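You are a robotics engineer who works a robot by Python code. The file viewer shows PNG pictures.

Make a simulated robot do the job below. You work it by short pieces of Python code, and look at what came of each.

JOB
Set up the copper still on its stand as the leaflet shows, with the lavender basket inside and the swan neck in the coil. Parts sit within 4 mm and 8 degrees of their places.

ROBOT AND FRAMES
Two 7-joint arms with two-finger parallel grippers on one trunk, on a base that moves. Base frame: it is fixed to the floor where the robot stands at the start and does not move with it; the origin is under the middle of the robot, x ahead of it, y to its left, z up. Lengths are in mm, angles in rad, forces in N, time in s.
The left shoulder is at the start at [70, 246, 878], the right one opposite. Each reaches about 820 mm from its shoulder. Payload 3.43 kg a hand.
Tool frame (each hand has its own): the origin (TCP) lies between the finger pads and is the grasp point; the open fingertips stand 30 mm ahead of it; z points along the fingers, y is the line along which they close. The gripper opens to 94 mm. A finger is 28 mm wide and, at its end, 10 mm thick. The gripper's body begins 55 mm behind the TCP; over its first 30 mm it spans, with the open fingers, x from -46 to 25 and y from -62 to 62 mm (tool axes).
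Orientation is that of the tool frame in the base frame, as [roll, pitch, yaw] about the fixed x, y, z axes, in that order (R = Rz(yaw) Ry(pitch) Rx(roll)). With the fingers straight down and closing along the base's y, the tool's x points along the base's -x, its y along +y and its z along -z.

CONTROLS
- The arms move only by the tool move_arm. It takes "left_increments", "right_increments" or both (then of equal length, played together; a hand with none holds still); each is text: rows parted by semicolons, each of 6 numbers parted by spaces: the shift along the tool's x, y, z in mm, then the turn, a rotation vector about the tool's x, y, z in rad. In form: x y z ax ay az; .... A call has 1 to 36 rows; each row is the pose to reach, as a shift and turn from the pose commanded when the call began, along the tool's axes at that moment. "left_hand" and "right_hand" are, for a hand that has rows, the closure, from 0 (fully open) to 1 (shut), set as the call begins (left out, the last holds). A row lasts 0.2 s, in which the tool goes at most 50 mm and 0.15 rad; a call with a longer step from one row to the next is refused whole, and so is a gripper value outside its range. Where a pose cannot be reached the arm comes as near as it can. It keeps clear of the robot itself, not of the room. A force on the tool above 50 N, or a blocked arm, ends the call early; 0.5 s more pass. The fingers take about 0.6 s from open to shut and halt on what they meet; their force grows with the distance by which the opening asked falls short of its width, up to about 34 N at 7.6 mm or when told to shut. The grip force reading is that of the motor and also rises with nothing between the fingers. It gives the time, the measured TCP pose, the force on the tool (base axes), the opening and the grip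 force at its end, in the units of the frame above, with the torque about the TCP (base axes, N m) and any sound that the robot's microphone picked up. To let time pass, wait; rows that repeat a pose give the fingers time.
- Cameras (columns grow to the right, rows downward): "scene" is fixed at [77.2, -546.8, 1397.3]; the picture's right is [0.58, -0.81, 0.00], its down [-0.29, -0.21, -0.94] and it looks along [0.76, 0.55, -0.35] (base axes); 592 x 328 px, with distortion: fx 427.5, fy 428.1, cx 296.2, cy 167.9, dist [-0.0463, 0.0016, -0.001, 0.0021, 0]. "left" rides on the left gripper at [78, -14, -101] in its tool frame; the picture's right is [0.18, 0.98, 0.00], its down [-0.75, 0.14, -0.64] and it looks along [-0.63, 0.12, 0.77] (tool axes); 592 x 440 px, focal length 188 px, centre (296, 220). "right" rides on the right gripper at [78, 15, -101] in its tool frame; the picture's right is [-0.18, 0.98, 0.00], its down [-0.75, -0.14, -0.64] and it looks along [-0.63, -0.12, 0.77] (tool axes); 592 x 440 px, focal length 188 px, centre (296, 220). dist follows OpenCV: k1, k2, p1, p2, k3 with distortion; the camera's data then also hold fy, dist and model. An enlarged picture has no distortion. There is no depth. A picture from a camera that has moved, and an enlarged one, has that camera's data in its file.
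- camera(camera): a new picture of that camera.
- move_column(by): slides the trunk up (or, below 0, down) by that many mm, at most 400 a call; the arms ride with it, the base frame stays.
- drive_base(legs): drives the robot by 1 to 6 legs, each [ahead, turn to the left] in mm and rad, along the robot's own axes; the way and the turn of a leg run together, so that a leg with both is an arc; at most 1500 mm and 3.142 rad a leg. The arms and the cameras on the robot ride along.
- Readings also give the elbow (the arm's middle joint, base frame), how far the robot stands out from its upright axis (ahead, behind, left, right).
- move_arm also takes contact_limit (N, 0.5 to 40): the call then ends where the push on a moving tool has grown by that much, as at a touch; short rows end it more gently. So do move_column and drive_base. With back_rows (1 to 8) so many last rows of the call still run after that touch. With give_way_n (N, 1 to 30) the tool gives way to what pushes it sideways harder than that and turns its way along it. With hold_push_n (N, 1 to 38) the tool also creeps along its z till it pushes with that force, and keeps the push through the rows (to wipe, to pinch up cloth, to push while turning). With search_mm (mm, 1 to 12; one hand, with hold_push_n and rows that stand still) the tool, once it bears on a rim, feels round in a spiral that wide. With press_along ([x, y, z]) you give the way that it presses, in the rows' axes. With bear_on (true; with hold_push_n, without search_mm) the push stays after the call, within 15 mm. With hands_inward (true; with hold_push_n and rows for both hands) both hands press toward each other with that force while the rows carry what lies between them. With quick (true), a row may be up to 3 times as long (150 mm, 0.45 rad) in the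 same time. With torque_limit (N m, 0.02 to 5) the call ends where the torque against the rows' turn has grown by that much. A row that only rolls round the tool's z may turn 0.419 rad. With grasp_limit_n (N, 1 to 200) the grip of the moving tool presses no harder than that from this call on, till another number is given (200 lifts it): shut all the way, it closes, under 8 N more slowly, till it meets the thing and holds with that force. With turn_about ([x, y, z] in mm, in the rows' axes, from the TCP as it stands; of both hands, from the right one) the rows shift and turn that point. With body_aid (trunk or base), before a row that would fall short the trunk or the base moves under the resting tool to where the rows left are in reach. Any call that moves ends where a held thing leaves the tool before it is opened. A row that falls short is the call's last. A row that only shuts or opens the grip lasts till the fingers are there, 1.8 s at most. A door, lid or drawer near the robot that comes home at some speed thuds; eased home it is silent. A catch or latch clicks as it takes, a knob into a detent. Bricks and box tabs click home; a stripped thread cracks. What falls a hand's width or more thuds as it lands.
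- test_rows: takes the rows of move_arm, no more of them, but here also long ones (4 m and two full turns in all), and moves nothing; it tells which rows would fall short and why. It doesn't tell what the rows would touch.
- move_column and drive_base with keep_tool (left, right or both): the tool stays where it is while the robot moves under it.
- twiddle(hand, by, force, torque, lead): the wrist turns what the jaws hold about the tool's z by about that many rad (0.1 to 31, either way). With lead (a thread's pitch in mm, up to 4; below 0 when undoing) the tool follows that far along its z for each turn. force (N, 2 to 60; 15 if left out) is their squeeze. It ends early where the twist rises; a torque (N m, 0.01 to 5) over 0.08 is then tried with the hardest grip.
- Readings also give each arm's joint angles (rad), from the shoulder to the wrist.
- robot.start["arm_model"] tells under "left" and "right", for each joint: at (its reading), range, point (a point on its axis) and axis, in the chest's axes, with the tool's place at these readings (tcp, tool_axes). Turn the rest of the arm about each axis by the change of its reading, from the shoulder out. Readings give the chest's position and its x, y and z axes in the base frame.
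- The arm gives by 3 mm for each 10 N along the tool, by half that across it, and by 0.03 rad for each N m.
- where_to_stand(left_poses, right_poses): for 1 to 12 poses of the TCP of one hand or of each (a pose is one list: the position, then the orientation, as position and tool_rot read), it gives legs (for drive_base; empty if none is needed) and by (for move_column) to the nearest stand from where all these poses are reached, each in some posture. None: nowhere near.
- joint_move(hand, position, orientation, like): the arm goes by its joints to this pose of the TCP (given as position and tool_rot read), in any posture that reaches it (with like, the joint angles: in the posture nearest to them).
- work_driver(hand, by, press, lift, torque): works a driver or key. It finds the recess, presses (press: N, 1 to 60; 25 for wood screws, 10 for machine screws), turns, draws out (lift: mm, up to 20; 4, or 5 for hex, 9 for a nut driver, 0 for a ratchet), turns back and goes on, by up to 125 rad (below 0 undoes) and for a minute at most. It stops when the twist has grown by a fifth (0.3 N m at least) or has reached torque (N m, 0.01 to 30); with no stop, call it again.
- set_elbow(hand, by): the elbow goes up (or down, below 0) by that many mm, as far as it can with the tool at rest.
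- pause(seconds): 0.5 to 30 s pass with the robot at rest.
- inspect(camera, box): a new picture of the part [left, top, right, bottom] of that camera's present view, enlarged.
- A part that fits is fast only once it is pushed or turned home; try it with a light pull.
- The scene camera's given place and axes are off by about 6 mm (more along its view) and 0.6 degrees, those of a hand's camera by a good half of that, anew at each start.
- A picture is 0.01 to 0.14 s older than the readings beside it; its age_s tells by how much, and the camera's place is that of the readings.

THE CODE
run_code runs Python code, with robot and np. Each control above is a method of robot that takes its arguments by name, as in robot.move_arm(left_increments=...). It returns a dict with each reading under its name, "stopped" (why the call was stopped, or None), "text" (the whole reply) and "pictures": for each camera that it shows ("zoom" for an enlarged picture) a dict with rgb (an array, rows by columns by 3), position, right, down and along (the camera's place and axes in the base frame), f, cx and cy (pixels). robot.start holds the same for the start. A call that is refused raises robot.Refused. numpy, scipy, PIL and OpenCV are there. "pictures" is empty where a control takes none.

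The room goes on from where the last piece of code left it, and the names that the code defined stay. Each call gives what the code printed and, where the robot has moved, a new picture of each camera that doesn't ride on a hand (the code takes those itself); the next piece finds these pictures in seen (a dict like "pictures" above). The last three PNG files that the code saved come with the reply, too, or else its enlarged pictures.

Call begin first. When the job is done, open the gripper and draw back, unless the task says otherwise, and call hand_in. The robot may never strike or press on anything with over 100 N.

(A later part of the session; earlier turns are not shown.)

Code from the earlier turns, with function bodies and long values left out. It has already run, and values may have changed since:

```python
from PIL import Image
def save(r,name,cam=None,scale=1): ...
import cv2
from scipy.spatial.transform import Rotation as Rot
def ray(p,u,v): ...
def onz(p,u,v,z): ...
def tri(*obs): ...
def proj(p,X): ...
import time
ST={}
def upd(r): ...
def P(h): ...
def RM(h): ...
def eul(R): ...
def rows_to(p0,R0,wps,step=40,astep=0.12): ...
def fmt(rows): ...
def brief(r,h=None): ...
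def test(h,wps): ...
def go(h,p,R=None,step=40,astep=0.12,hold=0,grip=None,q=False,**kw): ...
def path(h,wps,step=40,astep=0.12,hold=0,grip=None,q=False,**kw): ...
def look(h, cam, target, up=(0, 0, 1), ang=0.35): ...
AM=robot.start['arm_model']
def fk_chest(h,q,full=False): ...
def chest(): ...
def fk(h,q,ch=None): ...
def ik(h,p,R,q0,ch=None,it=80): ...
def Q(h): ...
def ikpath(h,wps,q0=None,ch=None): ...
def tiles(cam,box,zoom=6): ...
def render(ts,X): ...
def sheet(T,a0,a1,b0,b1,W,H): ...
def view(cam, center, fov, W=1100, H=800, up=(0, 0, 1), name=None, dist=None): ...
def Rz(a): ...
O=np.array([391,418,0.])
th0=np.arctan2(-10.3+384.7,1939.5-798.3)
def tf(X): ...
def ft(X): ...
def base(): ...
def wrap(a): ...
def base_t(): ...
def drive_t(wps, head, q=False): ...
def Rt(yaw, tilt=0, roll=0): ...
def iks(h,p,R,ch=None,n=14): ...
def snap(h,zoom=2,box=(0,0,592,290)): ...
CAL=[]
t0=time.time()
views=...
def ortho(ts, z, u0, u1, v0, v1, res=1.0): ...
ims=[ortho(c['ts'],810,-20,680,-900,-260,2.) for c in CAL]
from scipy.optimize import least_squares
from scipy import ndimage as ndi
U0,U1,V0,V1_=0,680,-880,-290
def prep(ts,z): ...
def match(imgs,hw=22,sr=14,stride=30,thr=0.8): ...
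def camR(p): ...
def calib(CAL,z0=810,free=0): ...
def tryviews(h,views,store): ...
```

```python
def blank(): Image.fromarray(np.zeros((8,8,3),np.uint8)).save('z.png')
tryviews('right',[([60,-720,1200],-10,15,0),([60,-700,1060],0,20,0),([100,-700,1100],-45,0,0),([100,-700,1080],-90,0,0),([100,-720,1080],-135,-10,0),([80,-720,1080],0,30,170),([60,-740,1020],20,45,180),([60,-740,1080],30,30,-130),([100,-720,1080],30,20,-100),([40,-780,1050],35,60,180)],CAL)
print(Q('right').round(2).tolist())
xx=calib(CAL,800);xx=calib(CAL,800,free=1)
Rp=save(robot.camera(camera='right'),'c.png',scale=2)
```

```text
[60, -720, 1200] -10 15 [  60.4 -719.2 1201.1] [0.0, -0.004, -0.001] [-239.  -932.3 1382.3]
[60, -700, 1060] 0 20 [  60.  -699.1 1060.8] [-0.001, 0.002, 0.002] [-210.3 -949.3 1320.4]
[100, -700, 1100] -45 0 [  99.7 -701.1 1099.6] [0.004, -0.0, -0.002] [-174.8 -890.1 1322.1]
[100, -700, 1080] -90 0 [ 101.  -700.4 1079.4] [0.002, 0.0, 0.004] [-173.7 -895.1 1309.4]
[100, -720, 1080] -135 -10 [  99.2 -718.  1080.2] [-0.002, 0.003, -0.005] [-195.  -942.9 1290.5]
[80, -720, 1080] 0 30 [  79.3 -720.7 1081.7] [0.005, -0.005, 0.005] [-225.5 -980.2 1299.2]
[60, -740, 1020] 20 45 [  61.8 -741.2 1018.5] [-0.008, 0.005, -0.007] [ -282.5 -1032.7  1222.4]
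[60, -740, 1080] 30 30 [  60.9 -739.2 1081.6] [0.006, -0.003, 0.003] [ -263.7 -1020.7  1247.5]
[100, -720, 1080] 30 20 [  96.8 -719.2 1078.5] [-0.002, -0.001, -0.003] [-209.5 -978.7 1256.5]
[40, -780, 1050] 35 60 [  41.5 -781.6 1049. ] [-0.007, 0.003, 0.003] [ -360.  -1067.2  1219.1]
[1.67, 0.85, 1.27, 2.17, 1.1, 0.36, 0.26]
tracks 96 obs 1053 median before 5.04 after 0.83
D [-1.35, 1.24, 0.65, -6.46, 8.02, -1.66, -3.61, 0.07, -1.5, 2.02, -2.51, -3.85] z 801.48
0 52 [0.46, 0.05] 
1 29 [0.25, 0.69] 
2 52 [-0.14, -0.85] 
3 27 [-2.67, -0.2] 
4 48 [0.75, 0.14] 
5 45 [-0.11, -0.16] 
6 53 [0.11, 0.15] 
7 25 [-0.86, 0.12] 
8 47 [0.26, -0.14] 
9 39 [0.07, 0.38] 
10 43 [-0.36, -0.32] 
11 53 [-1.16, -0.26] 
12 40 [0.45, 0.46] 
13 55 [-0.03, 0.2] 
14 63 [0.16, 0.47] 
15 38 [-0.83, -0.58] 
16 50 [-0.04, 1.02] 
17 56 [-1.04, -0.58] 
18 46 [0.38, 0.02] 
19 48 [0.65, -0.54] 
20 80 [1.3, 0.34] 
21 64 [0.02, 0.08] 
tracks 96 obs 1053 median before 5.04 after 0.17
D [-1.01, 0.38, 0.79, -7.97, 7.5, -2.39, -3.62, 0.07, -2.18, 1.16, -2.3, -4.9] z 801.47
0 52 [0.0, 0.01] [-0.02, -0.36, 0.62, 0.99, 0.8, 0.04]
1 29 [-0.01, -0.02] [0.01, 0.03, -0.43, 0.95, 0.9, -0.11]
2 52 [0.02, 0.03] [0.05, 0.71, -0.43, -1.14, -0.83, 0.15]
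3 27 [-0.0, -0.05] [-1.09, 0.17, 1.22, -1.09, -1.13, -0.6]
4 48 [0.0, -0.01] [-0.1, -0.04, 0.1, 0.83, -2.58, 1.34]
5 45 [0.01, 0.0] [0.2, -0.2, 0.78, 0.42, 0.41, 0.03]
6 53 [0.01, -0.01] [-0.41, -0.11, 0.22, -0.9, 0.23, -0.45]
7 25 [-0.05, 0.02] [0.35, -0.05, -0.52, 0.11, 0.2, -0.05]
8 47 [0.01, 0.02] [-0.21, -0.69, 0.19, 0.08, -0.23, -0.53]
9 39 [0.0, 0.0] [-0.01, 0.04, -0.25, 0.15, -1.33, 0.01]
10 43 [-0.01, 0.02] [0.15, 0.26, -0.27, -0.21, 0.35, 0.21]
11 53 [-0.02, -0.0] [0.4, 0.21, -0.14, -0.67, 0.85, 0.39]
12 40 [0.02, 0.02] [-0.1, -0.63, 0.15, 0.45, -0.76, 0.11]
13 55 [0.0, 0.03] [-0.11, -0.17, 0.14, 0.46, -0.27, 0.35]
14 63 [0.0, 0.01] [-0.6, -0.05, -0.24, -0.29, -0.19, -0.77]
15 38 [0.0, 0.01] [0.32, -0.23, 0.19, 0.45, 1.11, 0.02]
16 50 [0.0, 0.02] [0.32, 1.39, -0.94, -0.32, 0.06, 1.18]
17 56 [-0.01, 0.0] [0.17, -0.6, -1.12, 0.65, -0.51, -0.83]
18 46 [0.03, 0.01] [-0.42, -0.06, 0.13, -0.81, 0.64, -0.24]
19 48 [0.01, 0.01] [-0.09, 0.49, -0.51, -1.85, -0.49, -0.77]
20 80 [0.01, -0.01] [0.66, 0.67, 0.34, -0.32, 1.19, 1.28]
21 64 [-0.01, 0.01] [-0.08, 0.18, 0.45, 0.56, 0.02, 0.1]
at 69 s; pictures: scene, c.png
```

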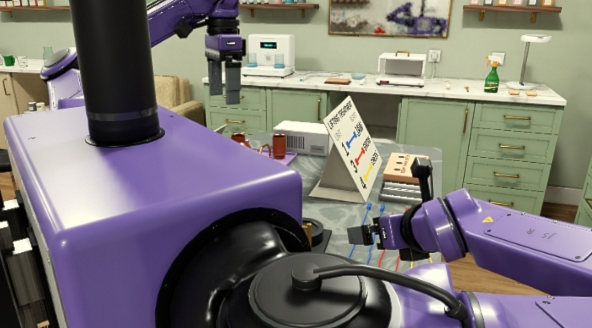

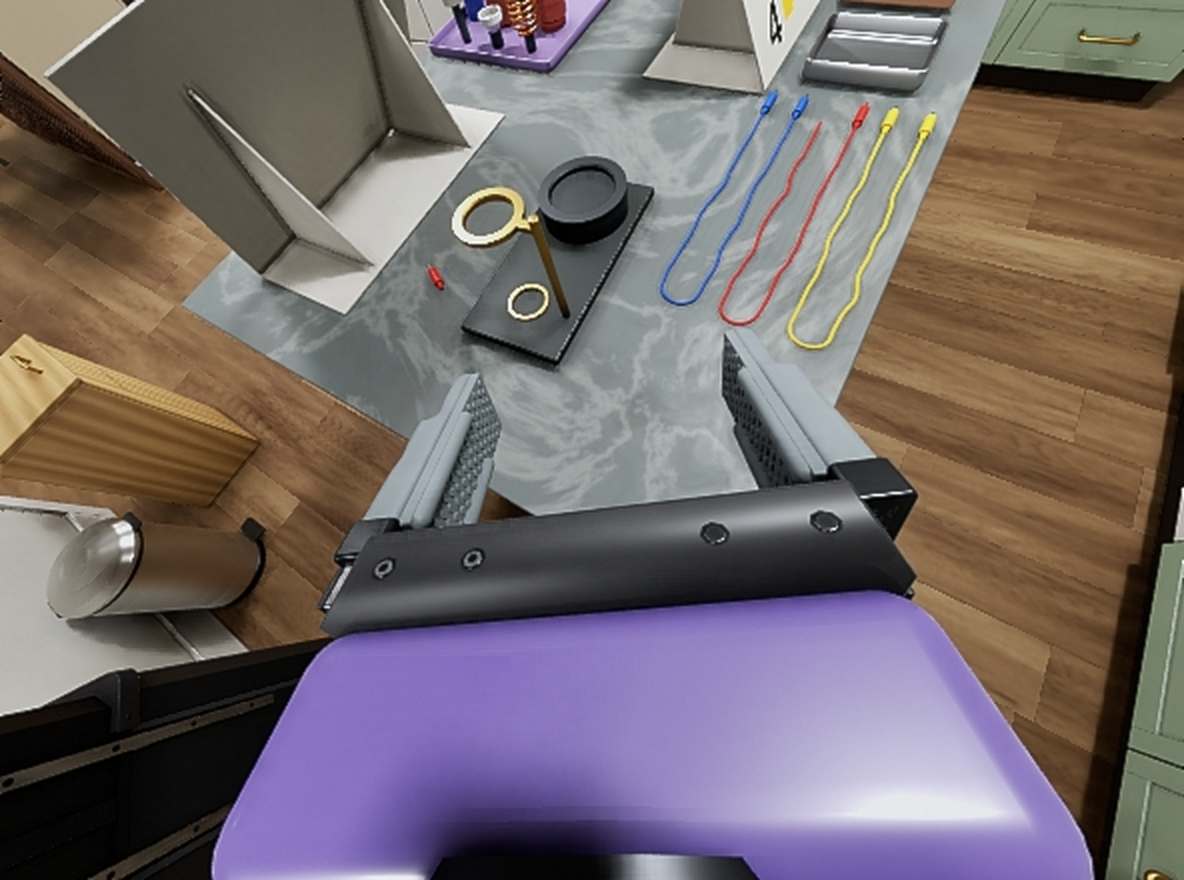

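```python
DC={'left':xx[:6].copy(),'right':xx[6:12].copy()};ZT=801.5
def fixp(p,h,E=None):
    if h=='scene' or p.get('fixed'): return p
    D=DC[h]+(0 if E is None else E);R=camR(p);R2=R@Rot.from_rotvec(D[3:]/1000).as_matrix()
    o=dict(p);o['position']=np.array(p['position'])+R@D[:3];o['right'],o['down'],o['along']=R2.T;o['fixed']=1
    return o
for j,c in enumerate(CAL): c['fs']=[fixp(p,c['h'],xx[13+6*j:19+6*j]) for p in c['ts']]
def vcam(o,center,fov,W,H,up):
    d=np.array(center,float)-o;D=np.linalg.norm(d);d/=D
    rt=np.cross(d,np.array(up,float));rt/=np.linalg.norm(rt);dn=np.cross(d,rt)
    return dict(position=o,along=d,right=rt,down=dn,f=W*D/fov,cx=W/2,cy=H/2,fixed=1)
def vpts(v,W,H):
    u,w=np.meshgrid(np.arange(W)+.5,np.arange(H)+.5)
    return v['position']+100*(v['along']+((u-W/2)/v['f'])[...,None]*v['right']+((w-H/2)/v['f'])[...,None]*v['down'])
def view(cam,center,fov,W=1000,H=750,up=(0,0,1),name=None,zmax=6):
    p=fixp(robot.camera(camera=cam)['pictures'][cam],cam)
    v=vcam(np.array(p['position'],float),center,fov,W,H,up);X=vpts(v,W,H)
    uv=proj(p,X[::20,::20].reshape(-1,3))
    z=min(zmax,max(1.5,0.8*v['f']/p['f']))
    ts=[fixp(t,cam) for t in tiles(cam,[uv[:,0].min()-3,uv[:,1].min()-3,uv[:,0].max()+4,uv[:,1].max()+4],zoom=z)]
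    v['rgb']=render(ts,X);v['ts']=ts
    if cam!='scene': v['tp'],v['tR']=P(cam),RM(cam)
    if name: Image.fromarray(v['rgb']).save(name)
    return v
def review(ts,center,fov,W=600,H=600,up=(0,0,1)):
    v=vcam(np.array(ts[0]['position'],float),center,fov,W,H,up);v['rgb']=render(ts,vpts(v,W,H));return v
def circ(c,r,n=90,a=None):
    a=np.linspace(0,2*np.pi,n,endpoint=False) if a is None else a
    return np.array(c,float)+r*np.stack([np.cos(a),np.sin(a),0*a],1)
def draw(v,circles=(),lines=(),name=None,n=40):
    im=np.ascontiguousarray(v['rgb']).copy()
    for c,r in circles:
        for u,w in proj(v,circ(c,r,n)): cv2.circle(im,(int((u-.5)*16),int((w-.5)*16)),16,(0,255,0),-1,cv2.LINE_AA,4)
    for a,b in lines:
        (u,w),(u2,w2)=proj(v,[a,b]);cv2.line(im,(int((u-.5)*16),int((w-.5)*16)),(int((u2-.5)*16),int((w2-.5)*16)),(0,255,255),1,cv2.LINE_AA,4)
    if name: Image.fromarray(im).save(name)
    return im
def fitc(vs,c,r,fix='',sr=2.0,it=4,n=72,q=False):
    # edge fit of a level circle; vs: virtual views; sr: search range in mm
    x=np.r_[np.array(c,float),r];fr=[i for i,k in enumerate('xyzr') if k not in fix]
    gs=[cv2.GaussianBlur(v['rgb'].astype(np.float32),(0,0),1.0) for v in vs]
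    a=np.linspace(0,2*np.pi,n,endpoint=False)
    for k in range(it):
        obs=[]
        for v,g in zip(vs,gs):
            uv=proj(v,circ(x[:3],x[3],a=a));tn=proj(v,circ(x[:3],x[3],a=a+.01))-uv;tn/=np.linalg.norm(tn,axis=1)[:,None];nn=np.stack([tn[:,1],-tn[:,0]],1)
            sc=v['f']/np.linalg.norm(x[:3]-v['position']);s=np.linspace(-1,1,41)*max(1.5,sr*sc*0.6**k)
            pts=(uv[:,None]+nn[:,None]*s[None,:,None]-.5).astype(np.float32)
            pr=cv2.remap(g,pts[...,0],pts[...,1],cv2.INTER_CUBIC);gr=np.linalg.norm(np.gradient(pr,s,axis=1),axis=2)
            j=gr.argmax(1);ok=(j>0)&(j<40)&(gr.max(1)>5)
            obs.append((v,a[ok],(uv+nn*s[j][:,None])[ok],nn[ok],sc))
        def res(y):
            z=x.copy();z[fr]=y
            return np.concatenate([((proj(v,circ(z[:3],z[3],a=aa))-e)*nn).sum(1)/sc for v,aa,e,nn,sc in obs if len(aa)])
        s=least_squares(res,x[fr],loss='cauchy',f_scale=0.25);x[fr]=s.x
    if not q: print('fit',np.round(tf(x[:3]),2).tolist(),'r',x[3].round(2),'n',len(s.fun),'med',np.median(np.abs(s.fun)).round(2))
    return x[:3],x[3]
sel=[0,2,4,7,11,14,18,20]
ims=[]
for j in sel: ims.append(ortho(CAL[j]['fs'],950,150,260,-610,-500,0.3)[:366,:366])
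Image.fromarray(np.vstack([np.hstack(ims[:4]),np.hstack(ims[4:])])).save('a.png')
go('right',ft([20,-760,930]),Rt(45,85,180))
Vs=view('right',ft([260,-545,880]),380,W=1300,H=800,name='b.png')
```

```text
t=70.0 stop=None
 right p=[646.5, -297.6, 931.4] rot=[-3.128, -1.481, 1.095] F=[0.2, 1.1, 0.3] T=[0.02, -0.02, 0.01] gap=94.0 gf=0.1
  # right joints allow a turn about the tool's z of: [2.793, -5.061]
at 70 s; pictures: scene, a.png, b.png
```

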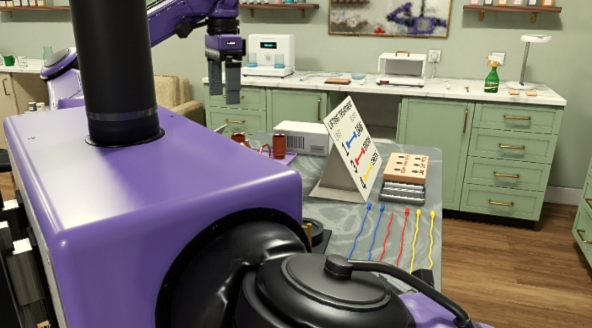

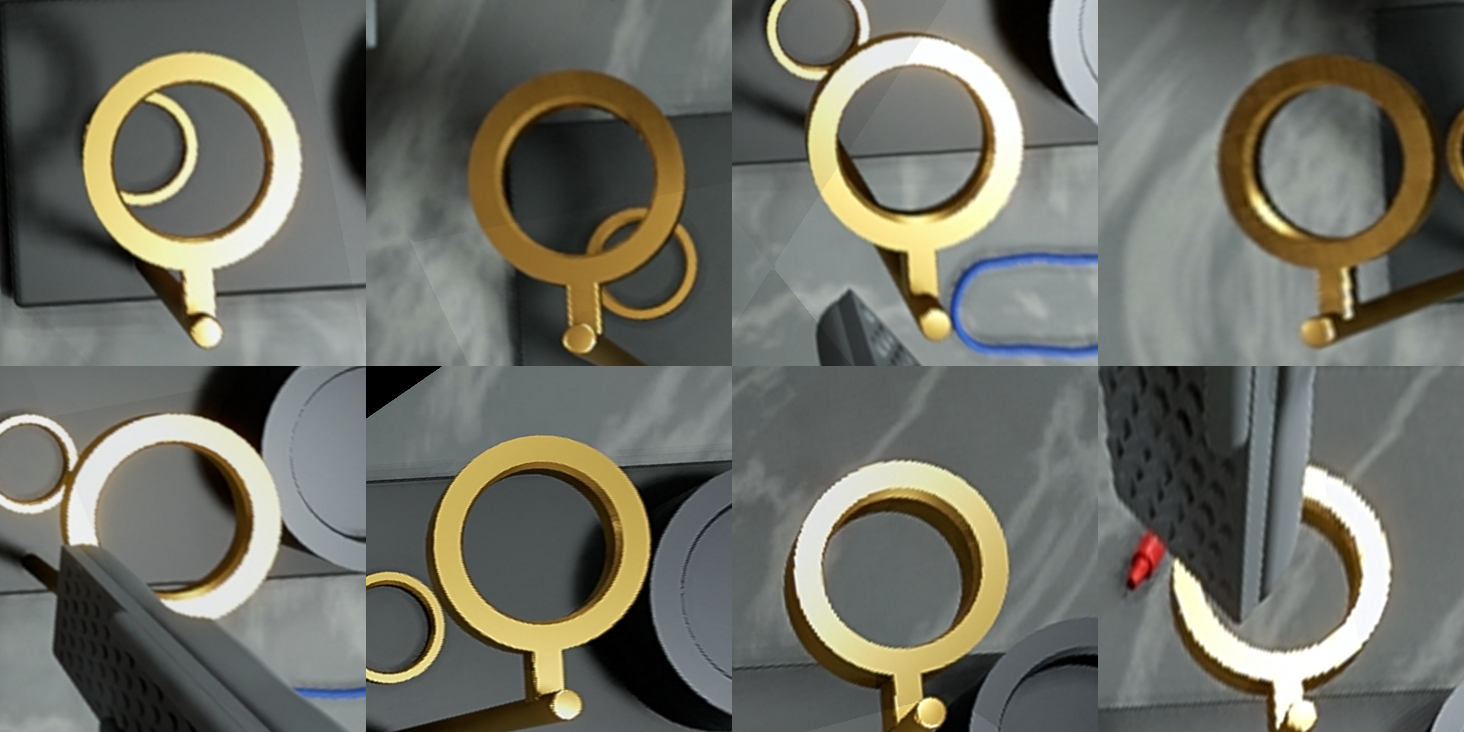

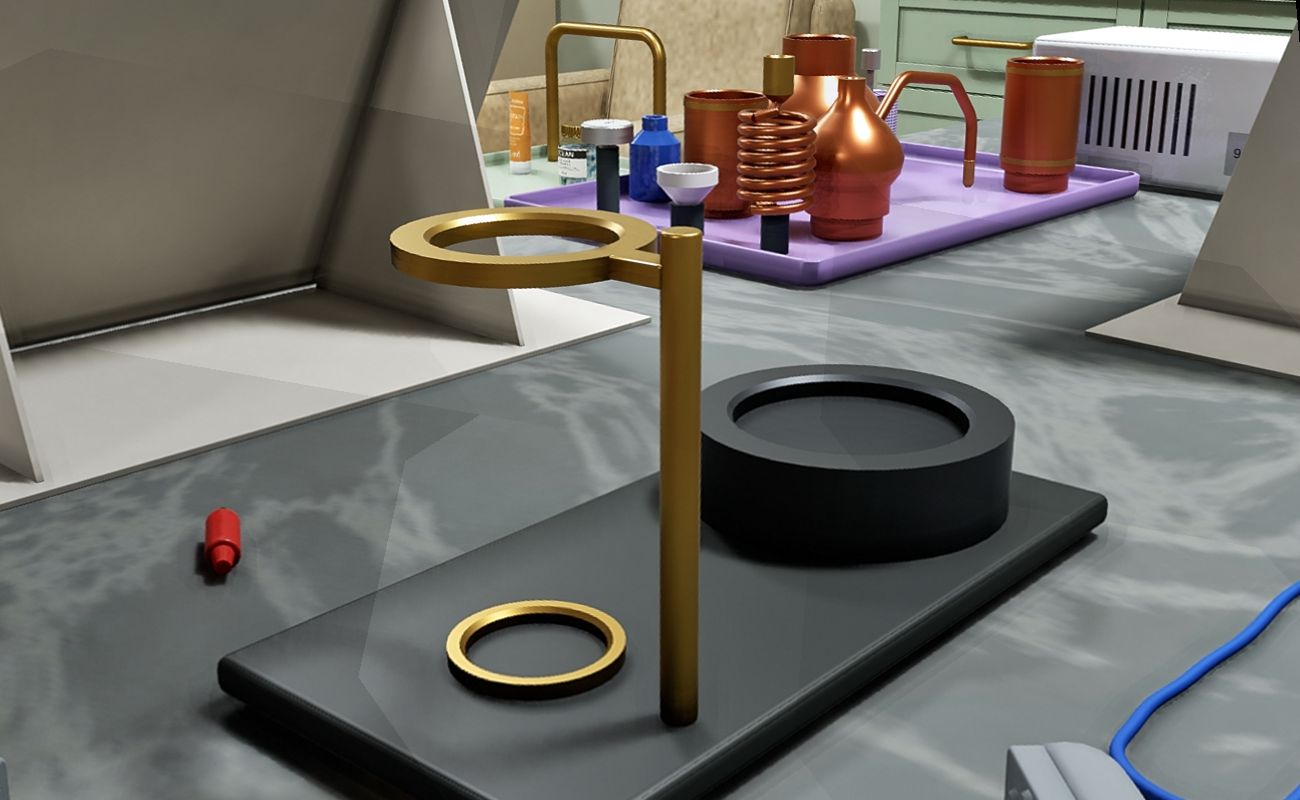

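```python
obs=[]
for j,(a,b) in zip([0,2,4,7,11,14,18],[(192,161),(211,176),(183,141),(229,160),(175,149),(178,176),(169,200)]):
    X=ft([150+a*.3,-500-b*.3,950]);p=CAL[j]['fs'][0];obs.append((p,*proj(p,X)[0]))
X,e=tri(*obs);print(tf(X),e)
VS=[review(CAL[j]['fs'],X,120,400,400,up=(1,0,0)) for j in [0,1,2,3,4,5,7,9,10,11,14,18]]
ring,rr=fitc(VS,X,33.5)
ringi,rri=fitc(VS,ring,24.5,sr=1.5)
c0=ft([tf(ring)[0],tf(ring)[1],824])
VS2=[review(CAL[j]['fs'],c0,90,400,400,up=(1,0,0)) for j in [3,4,7,10,11,14,18,21]]
low,rl=fitc(VS2,c0,22.5,sr=3)
c1=ft([361,-542,853])
VS3=[review(CAL[j]['fs'],c1,160,400,400,up=(1,0,0)) for j in [0,2,4,5,6,7,9,14]]
heat,rh=fitc(VS3,c1,52,sr=6,it=6)
ims=[draw(v,[(ring,rr),(ringi,rri)]) for v in VS[:4]]+[draw(v,[(low,rl)]) for v in VS2[:4]]+[draw(v,[(heat,rh)]) for v in VS3[:4]]
Image.fromarray(np.vstack([np.hstack(ims[i:i+4]) for i in (0,4,8)])).save('a.png')
_=draw(Vs,[(ring,rr),(ringi,rri),(low,rl),(heat,rh)],name='b.png')
```

```text
[ 210.2 -548.5  937.8] [0.5, 0.2, 0.2, 0.1, 0.8, 0.6, 0.4]
fit [209.86, -549.11, 938.09] r 34.05 n 774 med 0.15
fit [209.73, -549.14, 938.24] r 25.5 n 791 med 0.12
fit [209.74, -549.19, 822.41] r 21.1 n 557 med 0.13
fit [364.03, -540.24, 849.14] r 56.01 n 544 med 0.15
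at 70 s; pictures: a.png, b.png
```

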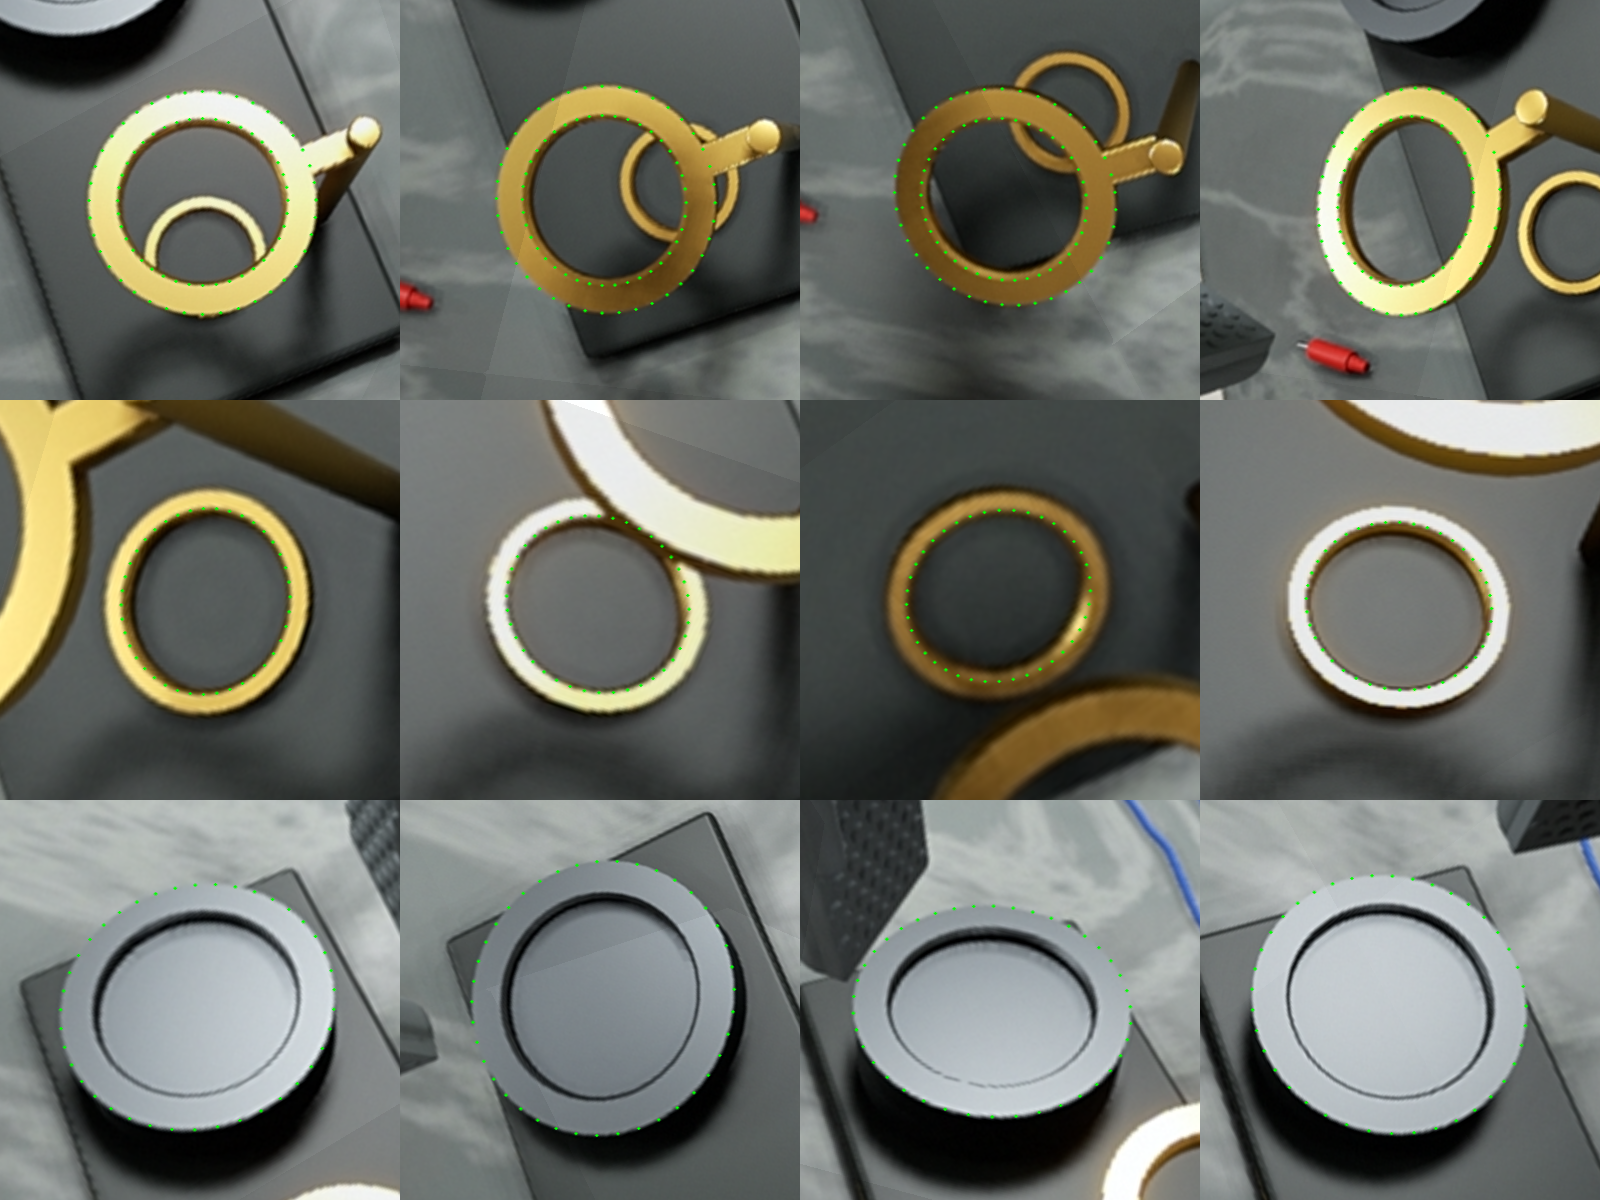

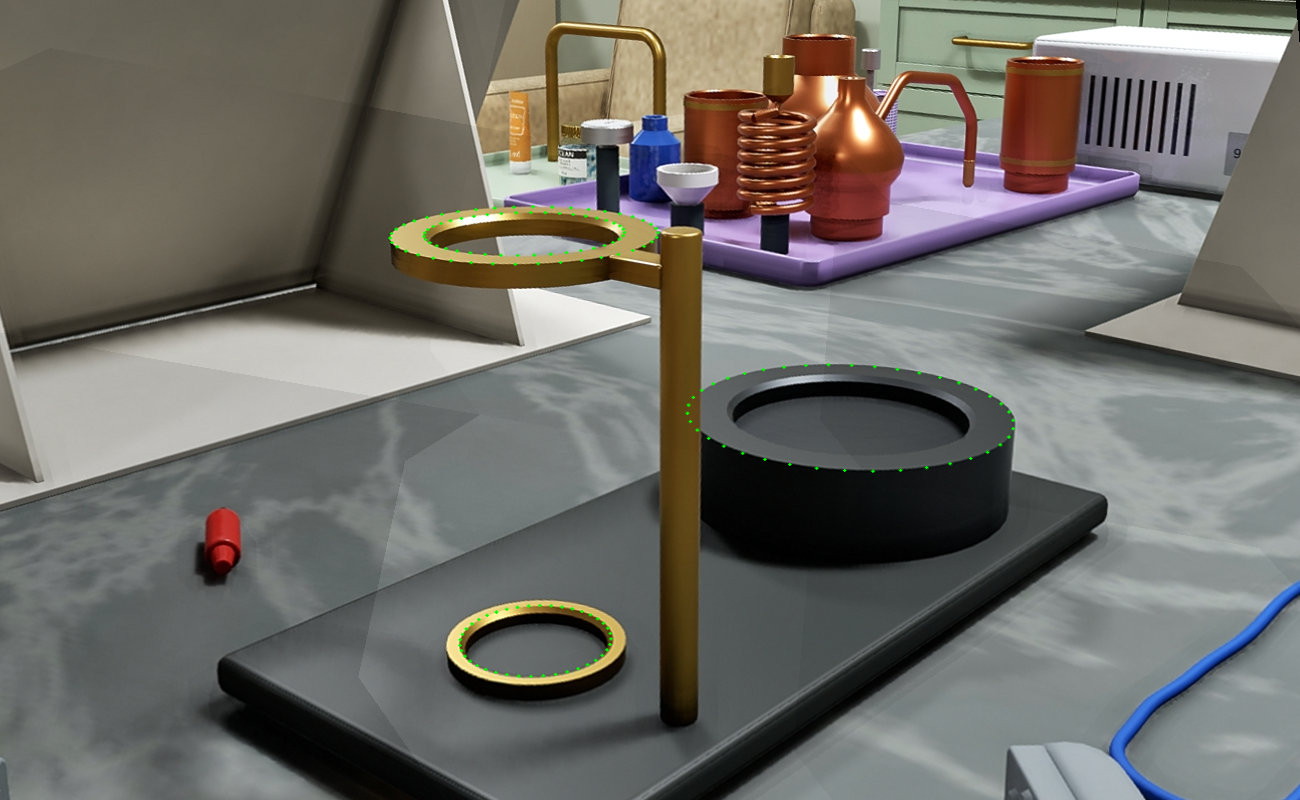

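```python
go('left',ft([200,-520,1080]),Rt(-45,0))
go('right',ft([20,-760,1100]),Rt(50,105,180))
def toolgrid(v,h,ax,name):
    # re-project onto the tool's plane (ax=0: x-z plane, ax=1: y-z plane), 0.3 mm/px
    A,Z=np.meshgrid(np.arange(-150,150,.333),np.arange(-260,50,.333))
    X=P(h)+A[...,None]*RM(h)[:,ax]+Z[...,None]*RM(h)[:,2]
    im=render(v['ts'],X)
    for a in range(-140,150,20):
        x=int((a+150)*3);im[:,x]=im[:,x]//2+np.array([0,100,0],np.uint8);cv2.putText(im,str(a),(x-12,12),0,.4,(255,255,0),1)
    for a in range(-240,50,20):
        x=int((a+260)*3);im[x]=im[x]//2+np.array([0,100,0],np.uint8);cv2.putText(im,str(a),(0,x),0,.4,(255,255,0),1)
    Image.fromarray(im).save(name)
o=robot.camera(camera='right')['pictures']['right']['position'];d=tf(P('left'))-tf(o);az=np.degrees(np.arctan2(d[1],d[0]));print(az,d)
go('left',ft([200,-520,1080]),Rt(az-90,0))
v=view('right',P('left')+[0,0,100],380,W=800,H=800);toolgrid(v,'left',0,'a.png')
go('left',ft([200,-520,1080]),Rt(az,0))
v=view('right',P('left')+[0,0,100],380,W=800,H=800);toolgrid(v,'left',1,'b.png');blank()
```

```text
t=71.6 stop=None
 left p=[743.4, -12.2, 1080.0] rot=[3.141, -0.001, 2.677] F=[-0.4, 0.7, 0.3] T=[0.03, -0.01, 0.0] gap=94.2 gf=0.0
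  # left joints allow a turn about the tool's z of: [4.189, -3.491]
t=73.2 stop=None
 right p=[648.3, -299.0, 1098.0] rot=[0.012, -1.312, -1.959] F=[0.2, -1.0, 0.6] T=[0.03, 0.02, 0.02] gap=94.0 gf=0.0
  # right joints allow a turn about the tool's z of: [2.443, -4.887]
54.35626961511647 [244.4 340.9 -70.5]
t=74.2 stop=None
 left p=[742.4, -12.9, 1079.9] rot=[3.137, -0.008, 2.836] F=[-0.7, 0.9, 0.1] T=[-0.02, 0.01, 0.01] gap=94.2 gf=0.1
  # left joints allow a turn about the tool's z of: [4.363, -3.316]
t=77.4 stop=None
 left p=[743.8, -13.1, 1079.8] rot=[-3.14, -0.004, -1.88] F=[0.0, -0.4, -0.6] T=[-0.01, -0.01, 0.01] gap=94.2 gf=0.1
  # left joints allow a turn about the tool's z of: [5.934, -1.745]
at 77 s; pictures: scene, a.png, b.png, z.png
```

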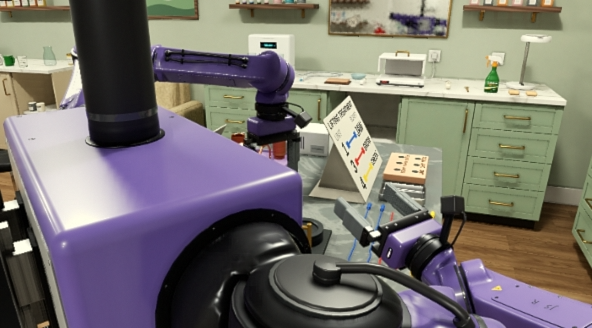

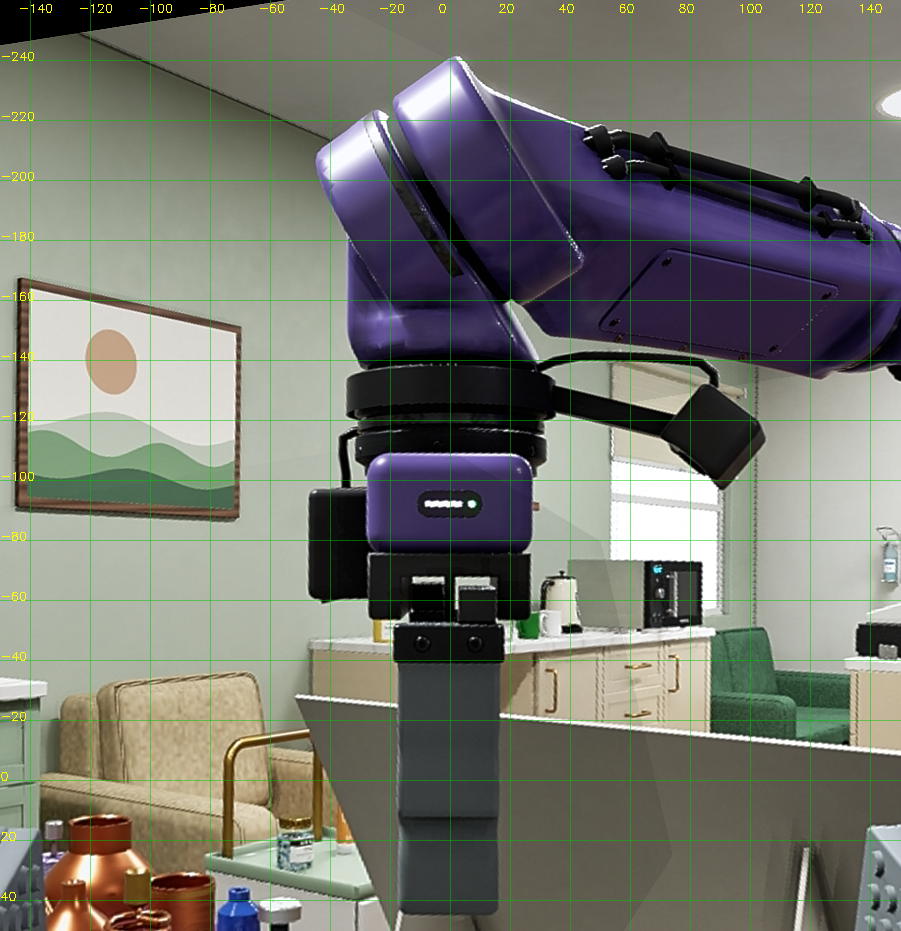

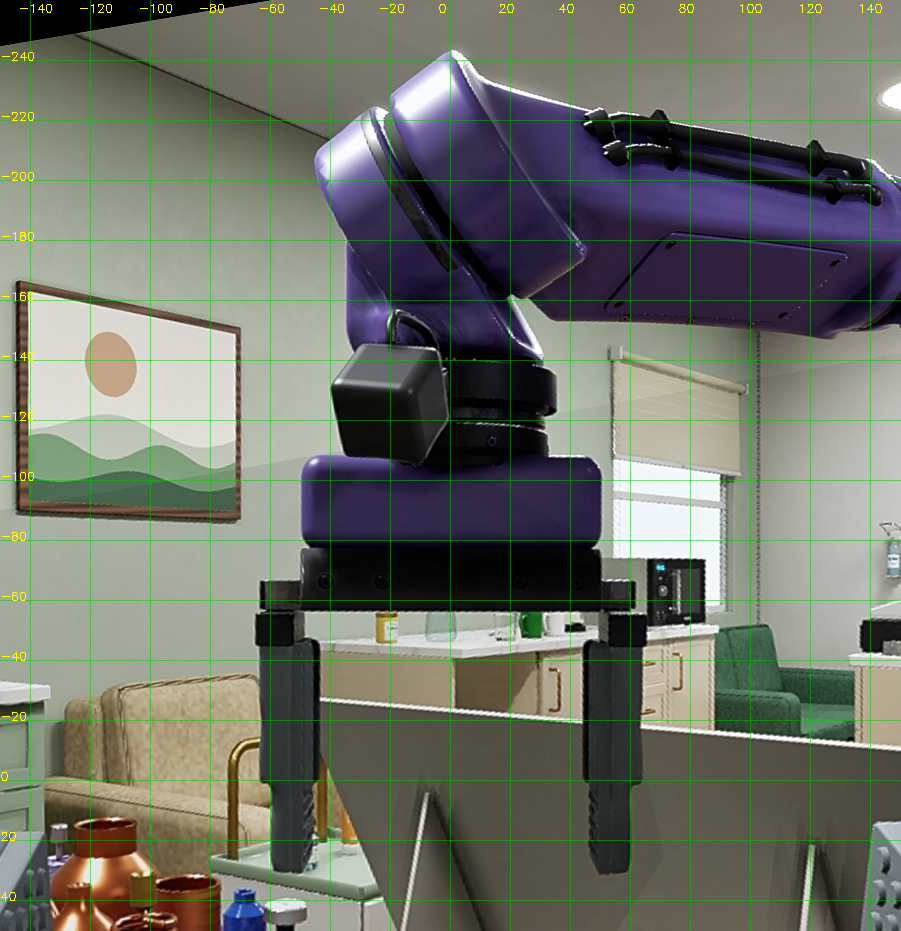

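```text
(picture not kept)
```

```python
for n,(u,v) in dict(bin=(255,530),bin2=(255,590),cab=(258,440),cab2=(215,505),wall=(245,652)).items(): print(n,tf(onz(Rp,u/2,v/2,0)))
def rb(p):
    b=base();return Rz(b[2])@np.array(p,float)+[b[0],b[1],0]
def Rr(yaw,tilt=0,roll=0): return Rt(yaw+np.degrees(base_t()[2]),tilt,roll)
for h,p,R in (('left',[400,260,1180],Rr(0,0)),('right',[400,-260,1230],Rr(0,80,180))):
    q=ikpath(h,[(rb(p),R)]);print(h,tf(rb(p)),None if q is None else q.round(2).tolist())
    test(h,[(rb(p),R)])
```

```text
bin [-553.   490.3    0. ]
bin2 [-692.7  329.9    0. ]
cab [-301.7  759.     0. ]
cab2 [-573.   721.6    0. ]
wall [-840.1  214.6    0. ]
left [ 138.5 -552.8 1180. ] [2.53, 1.14, 1.02, 2.09, -0.39, -2.07, 1.58]
every row is in reach
right [-158.1 -979.9 1230. ] None
right hand would fall short: row 3, 4, 5, 6, 7, 8 (row 3: joint 4 at its end (1 is at the shoulder); short by 10.0 mm and 0.052 rad; the last pose is in reach with the trunk moved by -200.0 mm; with body_aid the robot looks for a place from which the rows are in reach)
at 77 s; pictures: scene
```

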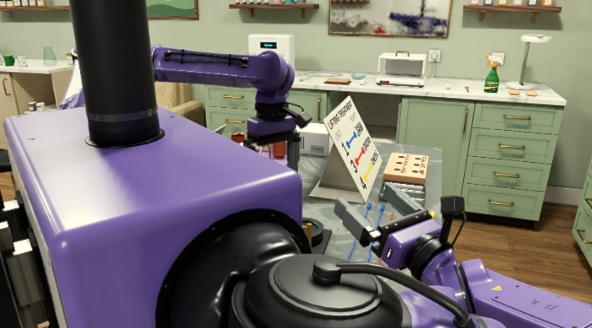

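```python
go('right',rb([480,-200,1130]),Rr(20,70,180))
go('left',rb([400,300,1200]),Rr(45,0))
for p,R in ((rb([250,560,1250]),Rt(100,40)),(rb([300,500,1250]),Rt(90,30))):
    q=ikpath('left',[(p,R)]);print(tf(p),None if q is None else q.round(2).tolist())
    if q is not None: break
test('left',[(p,R)])
```

```text
t=80.0 stop=None
 right p=[642.8, -467.4, 1120.0] rot=[-2.76, -1.366, -0.007] F=[0.2, -0.7, 0.2] T=[0.03, -0.02, 0.0] gap=94.0 gf=0.0
  # right hand out of reach, approached as far as the arm can: row 9 (row 9: joint 4, 5 at its end (1 is at the shoulder); short by 21.0 mm and 0.122 rad) | right joints allow a turn about the tool's z of: [3.84, -3.84]
t=81.8 stop=None
 left p=[706.7, -26.6, 1200.5] rot=[-3.137, 0.006, -2.64] F=[0.4, -0.6, 1.2] T=[-0.02, 0.03, -0.02] gap=94.2 gf=0.0
  # left joints allow a turn about the tool's z of: [5.934, -0.873]
[ 186.5 -220.8 1250. ] None
[ 193.3 -298.6 1250. ] None
left hand would fall short: row 3, 4, 5, 6, 7, 8 (row 3: joint 1, 7 at its end (1 is at the shoulder); short by 7.0 mm and 0.035 rad; another posture of the arm reaches the last pose; with body_aid the robot looks for a place from which the rows are in reach)
at 82 s; pictures: scene
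```

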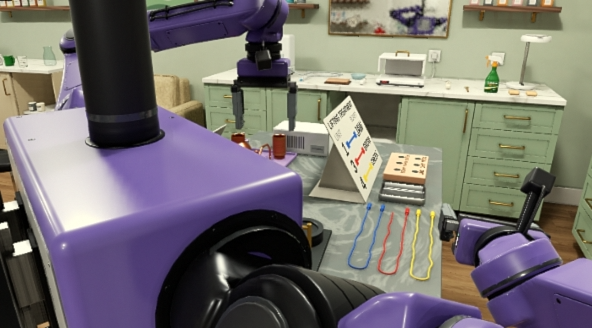

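```python
def margin(h,q):
    rg=np.array(AM[h]['range']);return np.minimum(q-rg[:,0],rg[:,1]-q)
def ikbest(h,p,R,ch=None,n=25,show=4):
    s=iks(h,p,R,ch,n)
    s.sort(key=lambda q:np.sum(1/(margin(h,q)+.1)))
    for q in s[:show]:
        el=fk(h,q,ch)[2][3];print('  ',h,q.round(2).tolist(),'m',margin(h,q).min().round(2),'elbow_t',tf(el),'chest',(ch or chest())[1].T@(el-(ch or chest())[0]))
    return s
print(Q('left').round(2).tolist(),Q('right').round(2).tolist())
s=ikbest('left',rb([400,260,1130]),Rr(0,0),show=8)
s=ikbest('right',rb([400,-260,1130]),Rr(0,0),show=8)
s=ikbest('right',rb([480,-200,1130]),Rr(20,70,180),show=8)
s=ikbest('left',rb([500,260,1130]),Rr(0,70,180),show=8)
```

```text
[2.72, 1.18, 0.85, 2.04, -0.32, -2.15, 2.3] [2.58, 1.24, 0.33, 2.51, 2.86, -0.5, -0.88]
   left [2.36, 1.2, 1.07, 2.17, -0.55, -2.0, 1.57] m 0.35 elbow_t [  93.  -221.5 1289.7] chest [170.2 507.   81.7]
   left [2.41, 1.19, 1.01, 2.17, -0.55, -1.97, 1.55] m 0.35 elbow_t [  90.8 -221.3 1295.2] chest [168.3 505.9  87.2]
   left [2.49, 1.17, 0.93, 2.17, -0.55, -1.93, 1.52] m 0.35 elbow_t [  87.2 -221.4 1304.4] chest [165.3 503.7  96.4]
   left [1.73, 1.24, 1.76, 2.17, -0.5, -2.29, 1.8] m 0.35 elbow_t [ 110.9 -229.9 1232.5] chest [189.6 510.4  24.6]
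   left [1.29, 1.17, 2.23, 2.17, -0.39, -2.58, 2.04] m 0.29 elbow_t [ 119.4 -244.6 1187.8] chest [205.1 503.2 -20.1]
   left [1.24, 1.15, 2.29, 2.17, -0.35, -2.63, 2.09] m 0.23 elbow_t [ 120.4 -247.7 1181.1] chest [207.6 501.2 -26.8]
   left [1.23, 1.15, 2.3, 2.17, -0.35, -2.64, 2.1] m 0.22 elbow_t [ 120.4 -247.9 1180.6] chest [207.8 501.  -27.4]
   left [1.22, 1.14, 2.31, 2.17, -0.34, -2.65, 2.11] m 0.21 elbow_t [ 120.6 -248.6 1179.2] chest [208.3 500.6 -28.8]
   right [2.62, 1.1, 0.78, 2.16, -0.55, -1.83, 1.44] m 0.34 elbow_t [ -488.7 -1037.8  1326.9] chest [ 162.1 -495.4  119.2]
   right [1.49, 1.19, 2.02, 2.16, -0.46, -2.43, 1.91] m 0.35 elbow_t [ -462.4 -1069.1  1209.5] chest [ 201.7 -505.9    1.8]
   right [-0.4, 2.1, -2.5, 2.16, -0.53, -1.74, 1.36] m 0.07 elbow_t [ -489.5 -1026.8  1347.8] chest [ 155.1 -486.9  140.2]
   right [1.91, 1.23, 1.55, 2.16, 1.07, 2.19, -2.96] m 0.04 elbow_t [ -475.4 -1063.9  1249.3] chest [ 188.  -509.1   41.7]
   right [1.91, 1.23, 1.56, 2.16, 1.07, 2.2, -2.96] m 0.04 elbow_t [ -475.3 -1063.9  1249.1] chest [ 188.1 -509.1   41.4]
   right [-1.11, 1.92, -1.71, 2.16, -0.54, -2.14, 1.68] m 0.04 elbow_t [ -478.1 -1061.6  1259.7] chest [ 184.4 -508.8   52.1]
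   right [1.14, 1.09, 2.41, 2.16, -0.23, -2.82, 2.27] m 0.04 elbow_t [ -441.9 -1067.9  1163.6] chest [ 217.7 -493.2  -44. ]
   right [2.92, 0.86, 0.41, 2.16, 1.77, 1.53, -2.87] m 0.05 elbow_t [-484.9 -994.1 1395.5] chest [ 140.2 -457.4  187.9]
at 82 s; pictures: none, as the robot has not moved
```

```python
for p,R in ((ft([-50,-50,1300]),Rt(120,50)),(ft([-50,-50,1300]),Rt(130,70,180)),(ft([50,-100,1300]),Rt(130,20)),(ft([0,0,1250]),Rt(120,60,90))):
    print(tf(p));s=ikbest('left',p,R,show=3)
```

```text
[ -50.  -50. 1300.]
   left [1.24, 0.65, -2.29, 2.21, 1.99, -1.95, 0.48] m 0.28 elbow_t [ 145.2 -340.2 1156. ] chest [281.  439.7 -51.9]
   left [0.8, 0.89, -2.12, 2.21, 2.58, -2.52, 0.81] m 0.29 elbow_t [ 104.1 -253.8 1105.8] chest [ 197.8  486.8 -102.2]
   left [0.69, 0.93, -2.06, 2.21, 2.77, -2.7, 0.95] m 0.09 elbow_t [  91.4 -236.6 1099. ] chest [ 177.5  493.7 -108.9]
[ -50.  -50. 1300.]
   left [0.38, 0.76, -1.94, 2.27, -2.39, 2.28, -0.78] m 0.24 elbow_t [  52.7 -243.7 1034.3] chest [ 149.9  465.6 -173.6]
   left [2.43, -0.21, -1.77, 2.27, -0.4, -0.95, -1.28] m 0.2 elbow_t [  -5.3 -508.5 1430.9] chest [254.4 215.5 223.1]
   left [1.51, 0.19, -2.12, 2.27, -2.63, 1.03, 0.14] m 0.23 elbow_t [ 135.8 -474.1 1206.4] chest [350.2 324.6  -1.5]
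[  50. -100. 1300.]
   left [2.14, 0.09, -2.15, 1.86, 1.23, -1.87, 1.24] m 0.42 elbow_t [  79.6 -469.6 1377. ] chest [301.5 296.1 169.1]
   left [2.38, -0.04, -1.99, 1.86, 0.94, -1.71, 1.37] m 0.36 elbow_t [  27.6 -475.1 1426. ] chest [262.1 261.8 218.1]
   left [2.93, -0.16, -1.57, 1.86, 0.36, -1.62, 1.82] m 0.04 elbow_t [ -97.7 -426.7 1491.9] chest [131.8 229.6 284. ]
[   0.    0. 1250.]
   left [1.73, 0.2, -1.97, 2.15, 1.13, -0.92, -0.94] m 0.36 elbow_t [ 133.5 -464.2 1263.3] chest [342.6 331.4  55.4]
   left [2.28, 0.02, -1.8, 2.15, 0.1, -0.67, -0.26] m 0.36 elbow_t [  57.3 -472.6 1400.9] chest [285.  280.8 193. ]
   left [0.68, 0.65, -1.95, 2.15, 2.36, -2.04, -0.76] m 0.36 elbow_t [  91.2 -298.8 1047.8] chest [ 213.   442.6 -160.1]
at 82 s; pictures: none, as the robot has not moved
```

```python
p=ft([160,-400,1250])
wps=[(p,Rt(-90,0)),(p,Rt(-200,0))]
print(ikpath('left',wps))
path('left',wps,astep=0.14)
wps=[(ft([100,-300,1270]),Rt(-230,20))]
print(ikpath('left',wps));test('left',wps)
Lm=fixp(save(robot.camera(camera='left'),'b.png',scale=2),'left')
```

```text
None
t=84.6 stop=None
 left p=[676.6, 59.9, 1237.9] rot=[-3.139, 0.004, 2.29] F=[1.1, -0.2, 0.3] T=[0.02, 0.05, 0.0] gap=94.2 gf=0.1
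  # left hand out of reach, approached as far as the arm can: row 11 (row 11: joint 1, 6 at its end (1 is at the shoulder); short by 11.0 mm and 0.14 rad) | left joints allow a turn about the tool's z of: [4.363, -1.571]
None
left hand would fall short: row 1, 2, 3, 4, 5, 6, 7, 8, 9, 10, 11, 12, 13, 14, 15 (row 1: joint 1, 6 at its end (1 is at the shoulder); short by 10.0 mm and 0.14 rad; another posture of the arm reaches the last pose; with body_aid the robot looks for a place from which the rows are in reach)
at 85 s; pictures: scene, b.png
```

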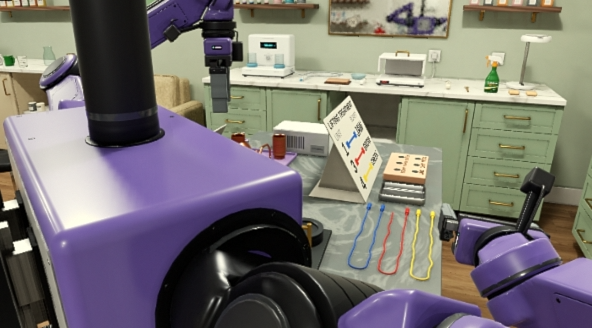

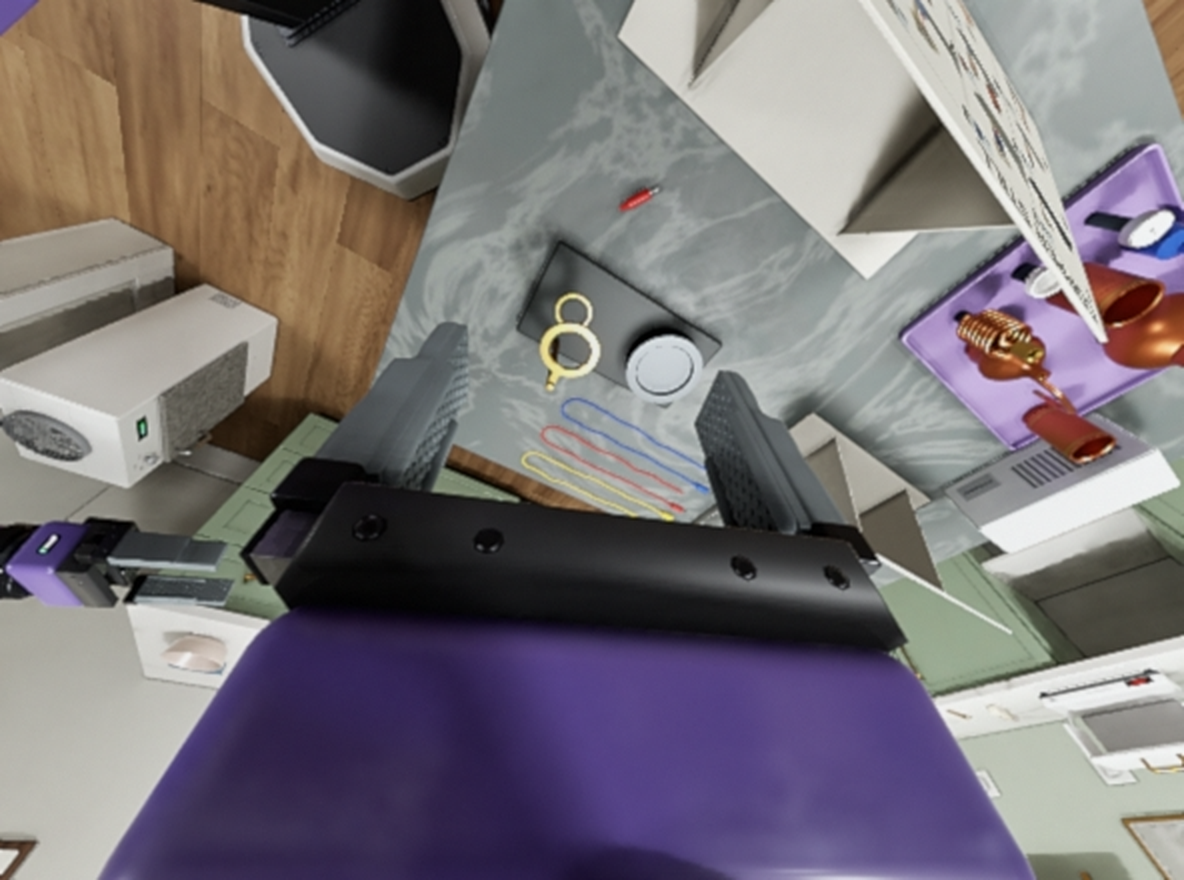

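```python
class Short(Exception): pass
def path(h,wps,step=40,astep=0.12,hold=0,grip=None,q=False,check=True,**kw):
    rows=rows_to(P(h),RM(h),wps,step,astep)
    rows+= [rows[-1]]*hold
    assert len(rows)<=36,len(rows)
    if check:
        t=robot.test_rows(**{h+'_increments':fmt(rows)})['text']
        if 'every row is in reach' not in t: raise Short(t)
    if grip is not None: kw[h+'_hand']=grip
    r=upd(robot.move_arm(**{h+'_increments':fmt(rows)},**kw))
    if not q or r['stopped'] or 'out of reach' in r['text']: brief(r,h)
    return r
def brief(r,h=None):
    s='t=%s stop=%s'%(r.get('t'),r.get('stopped'))
    for hh in ([h] if h else ['left','right']):
        s+='\n %s pT=%s q=%s F=%s T=%s gap=%s gf=%s'%(hh,tf(r[hh+'_position']),np.round(r[hh+'_joint angles'],2).tolist(),r.get(hh+'_ft_force'),r.get(hh+'_wrist_torque'),r.get(hh+'_finger_gap'),r.get(hh+'_grasp_force'))
    known=('t:','left_','right_','trunk travel','robot x','stands out','chest','left joints allow','right joints allow')
    ex=[l for l in r.get('text','').split('\n') if l and not l.startswith(known)]
    if ex: s+='\n  # '+' | '.join(ex)
    print(s)
p=ft([190,-430,1170])
path('left',[(p,Rt(-90,0)),(p,Rt(-215,0))],astep=0.14)
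Lm=fixp(save(robot.camera(camera='left'),'b.png',scale=2),'left')
```

```text
t=88.9 stop=None
 left pT=[ 189.8 -429.6 1170.7] q=[2.66, 1.56, 0.94, 2.09, -0.27, -2.59, -1.5] F=[-0.4, -0.8, 0.1] T=[-0.01, 0.03, -0.01] gap=94.2 gf=0.1
at 89 s; pictures: scene, b.png
```

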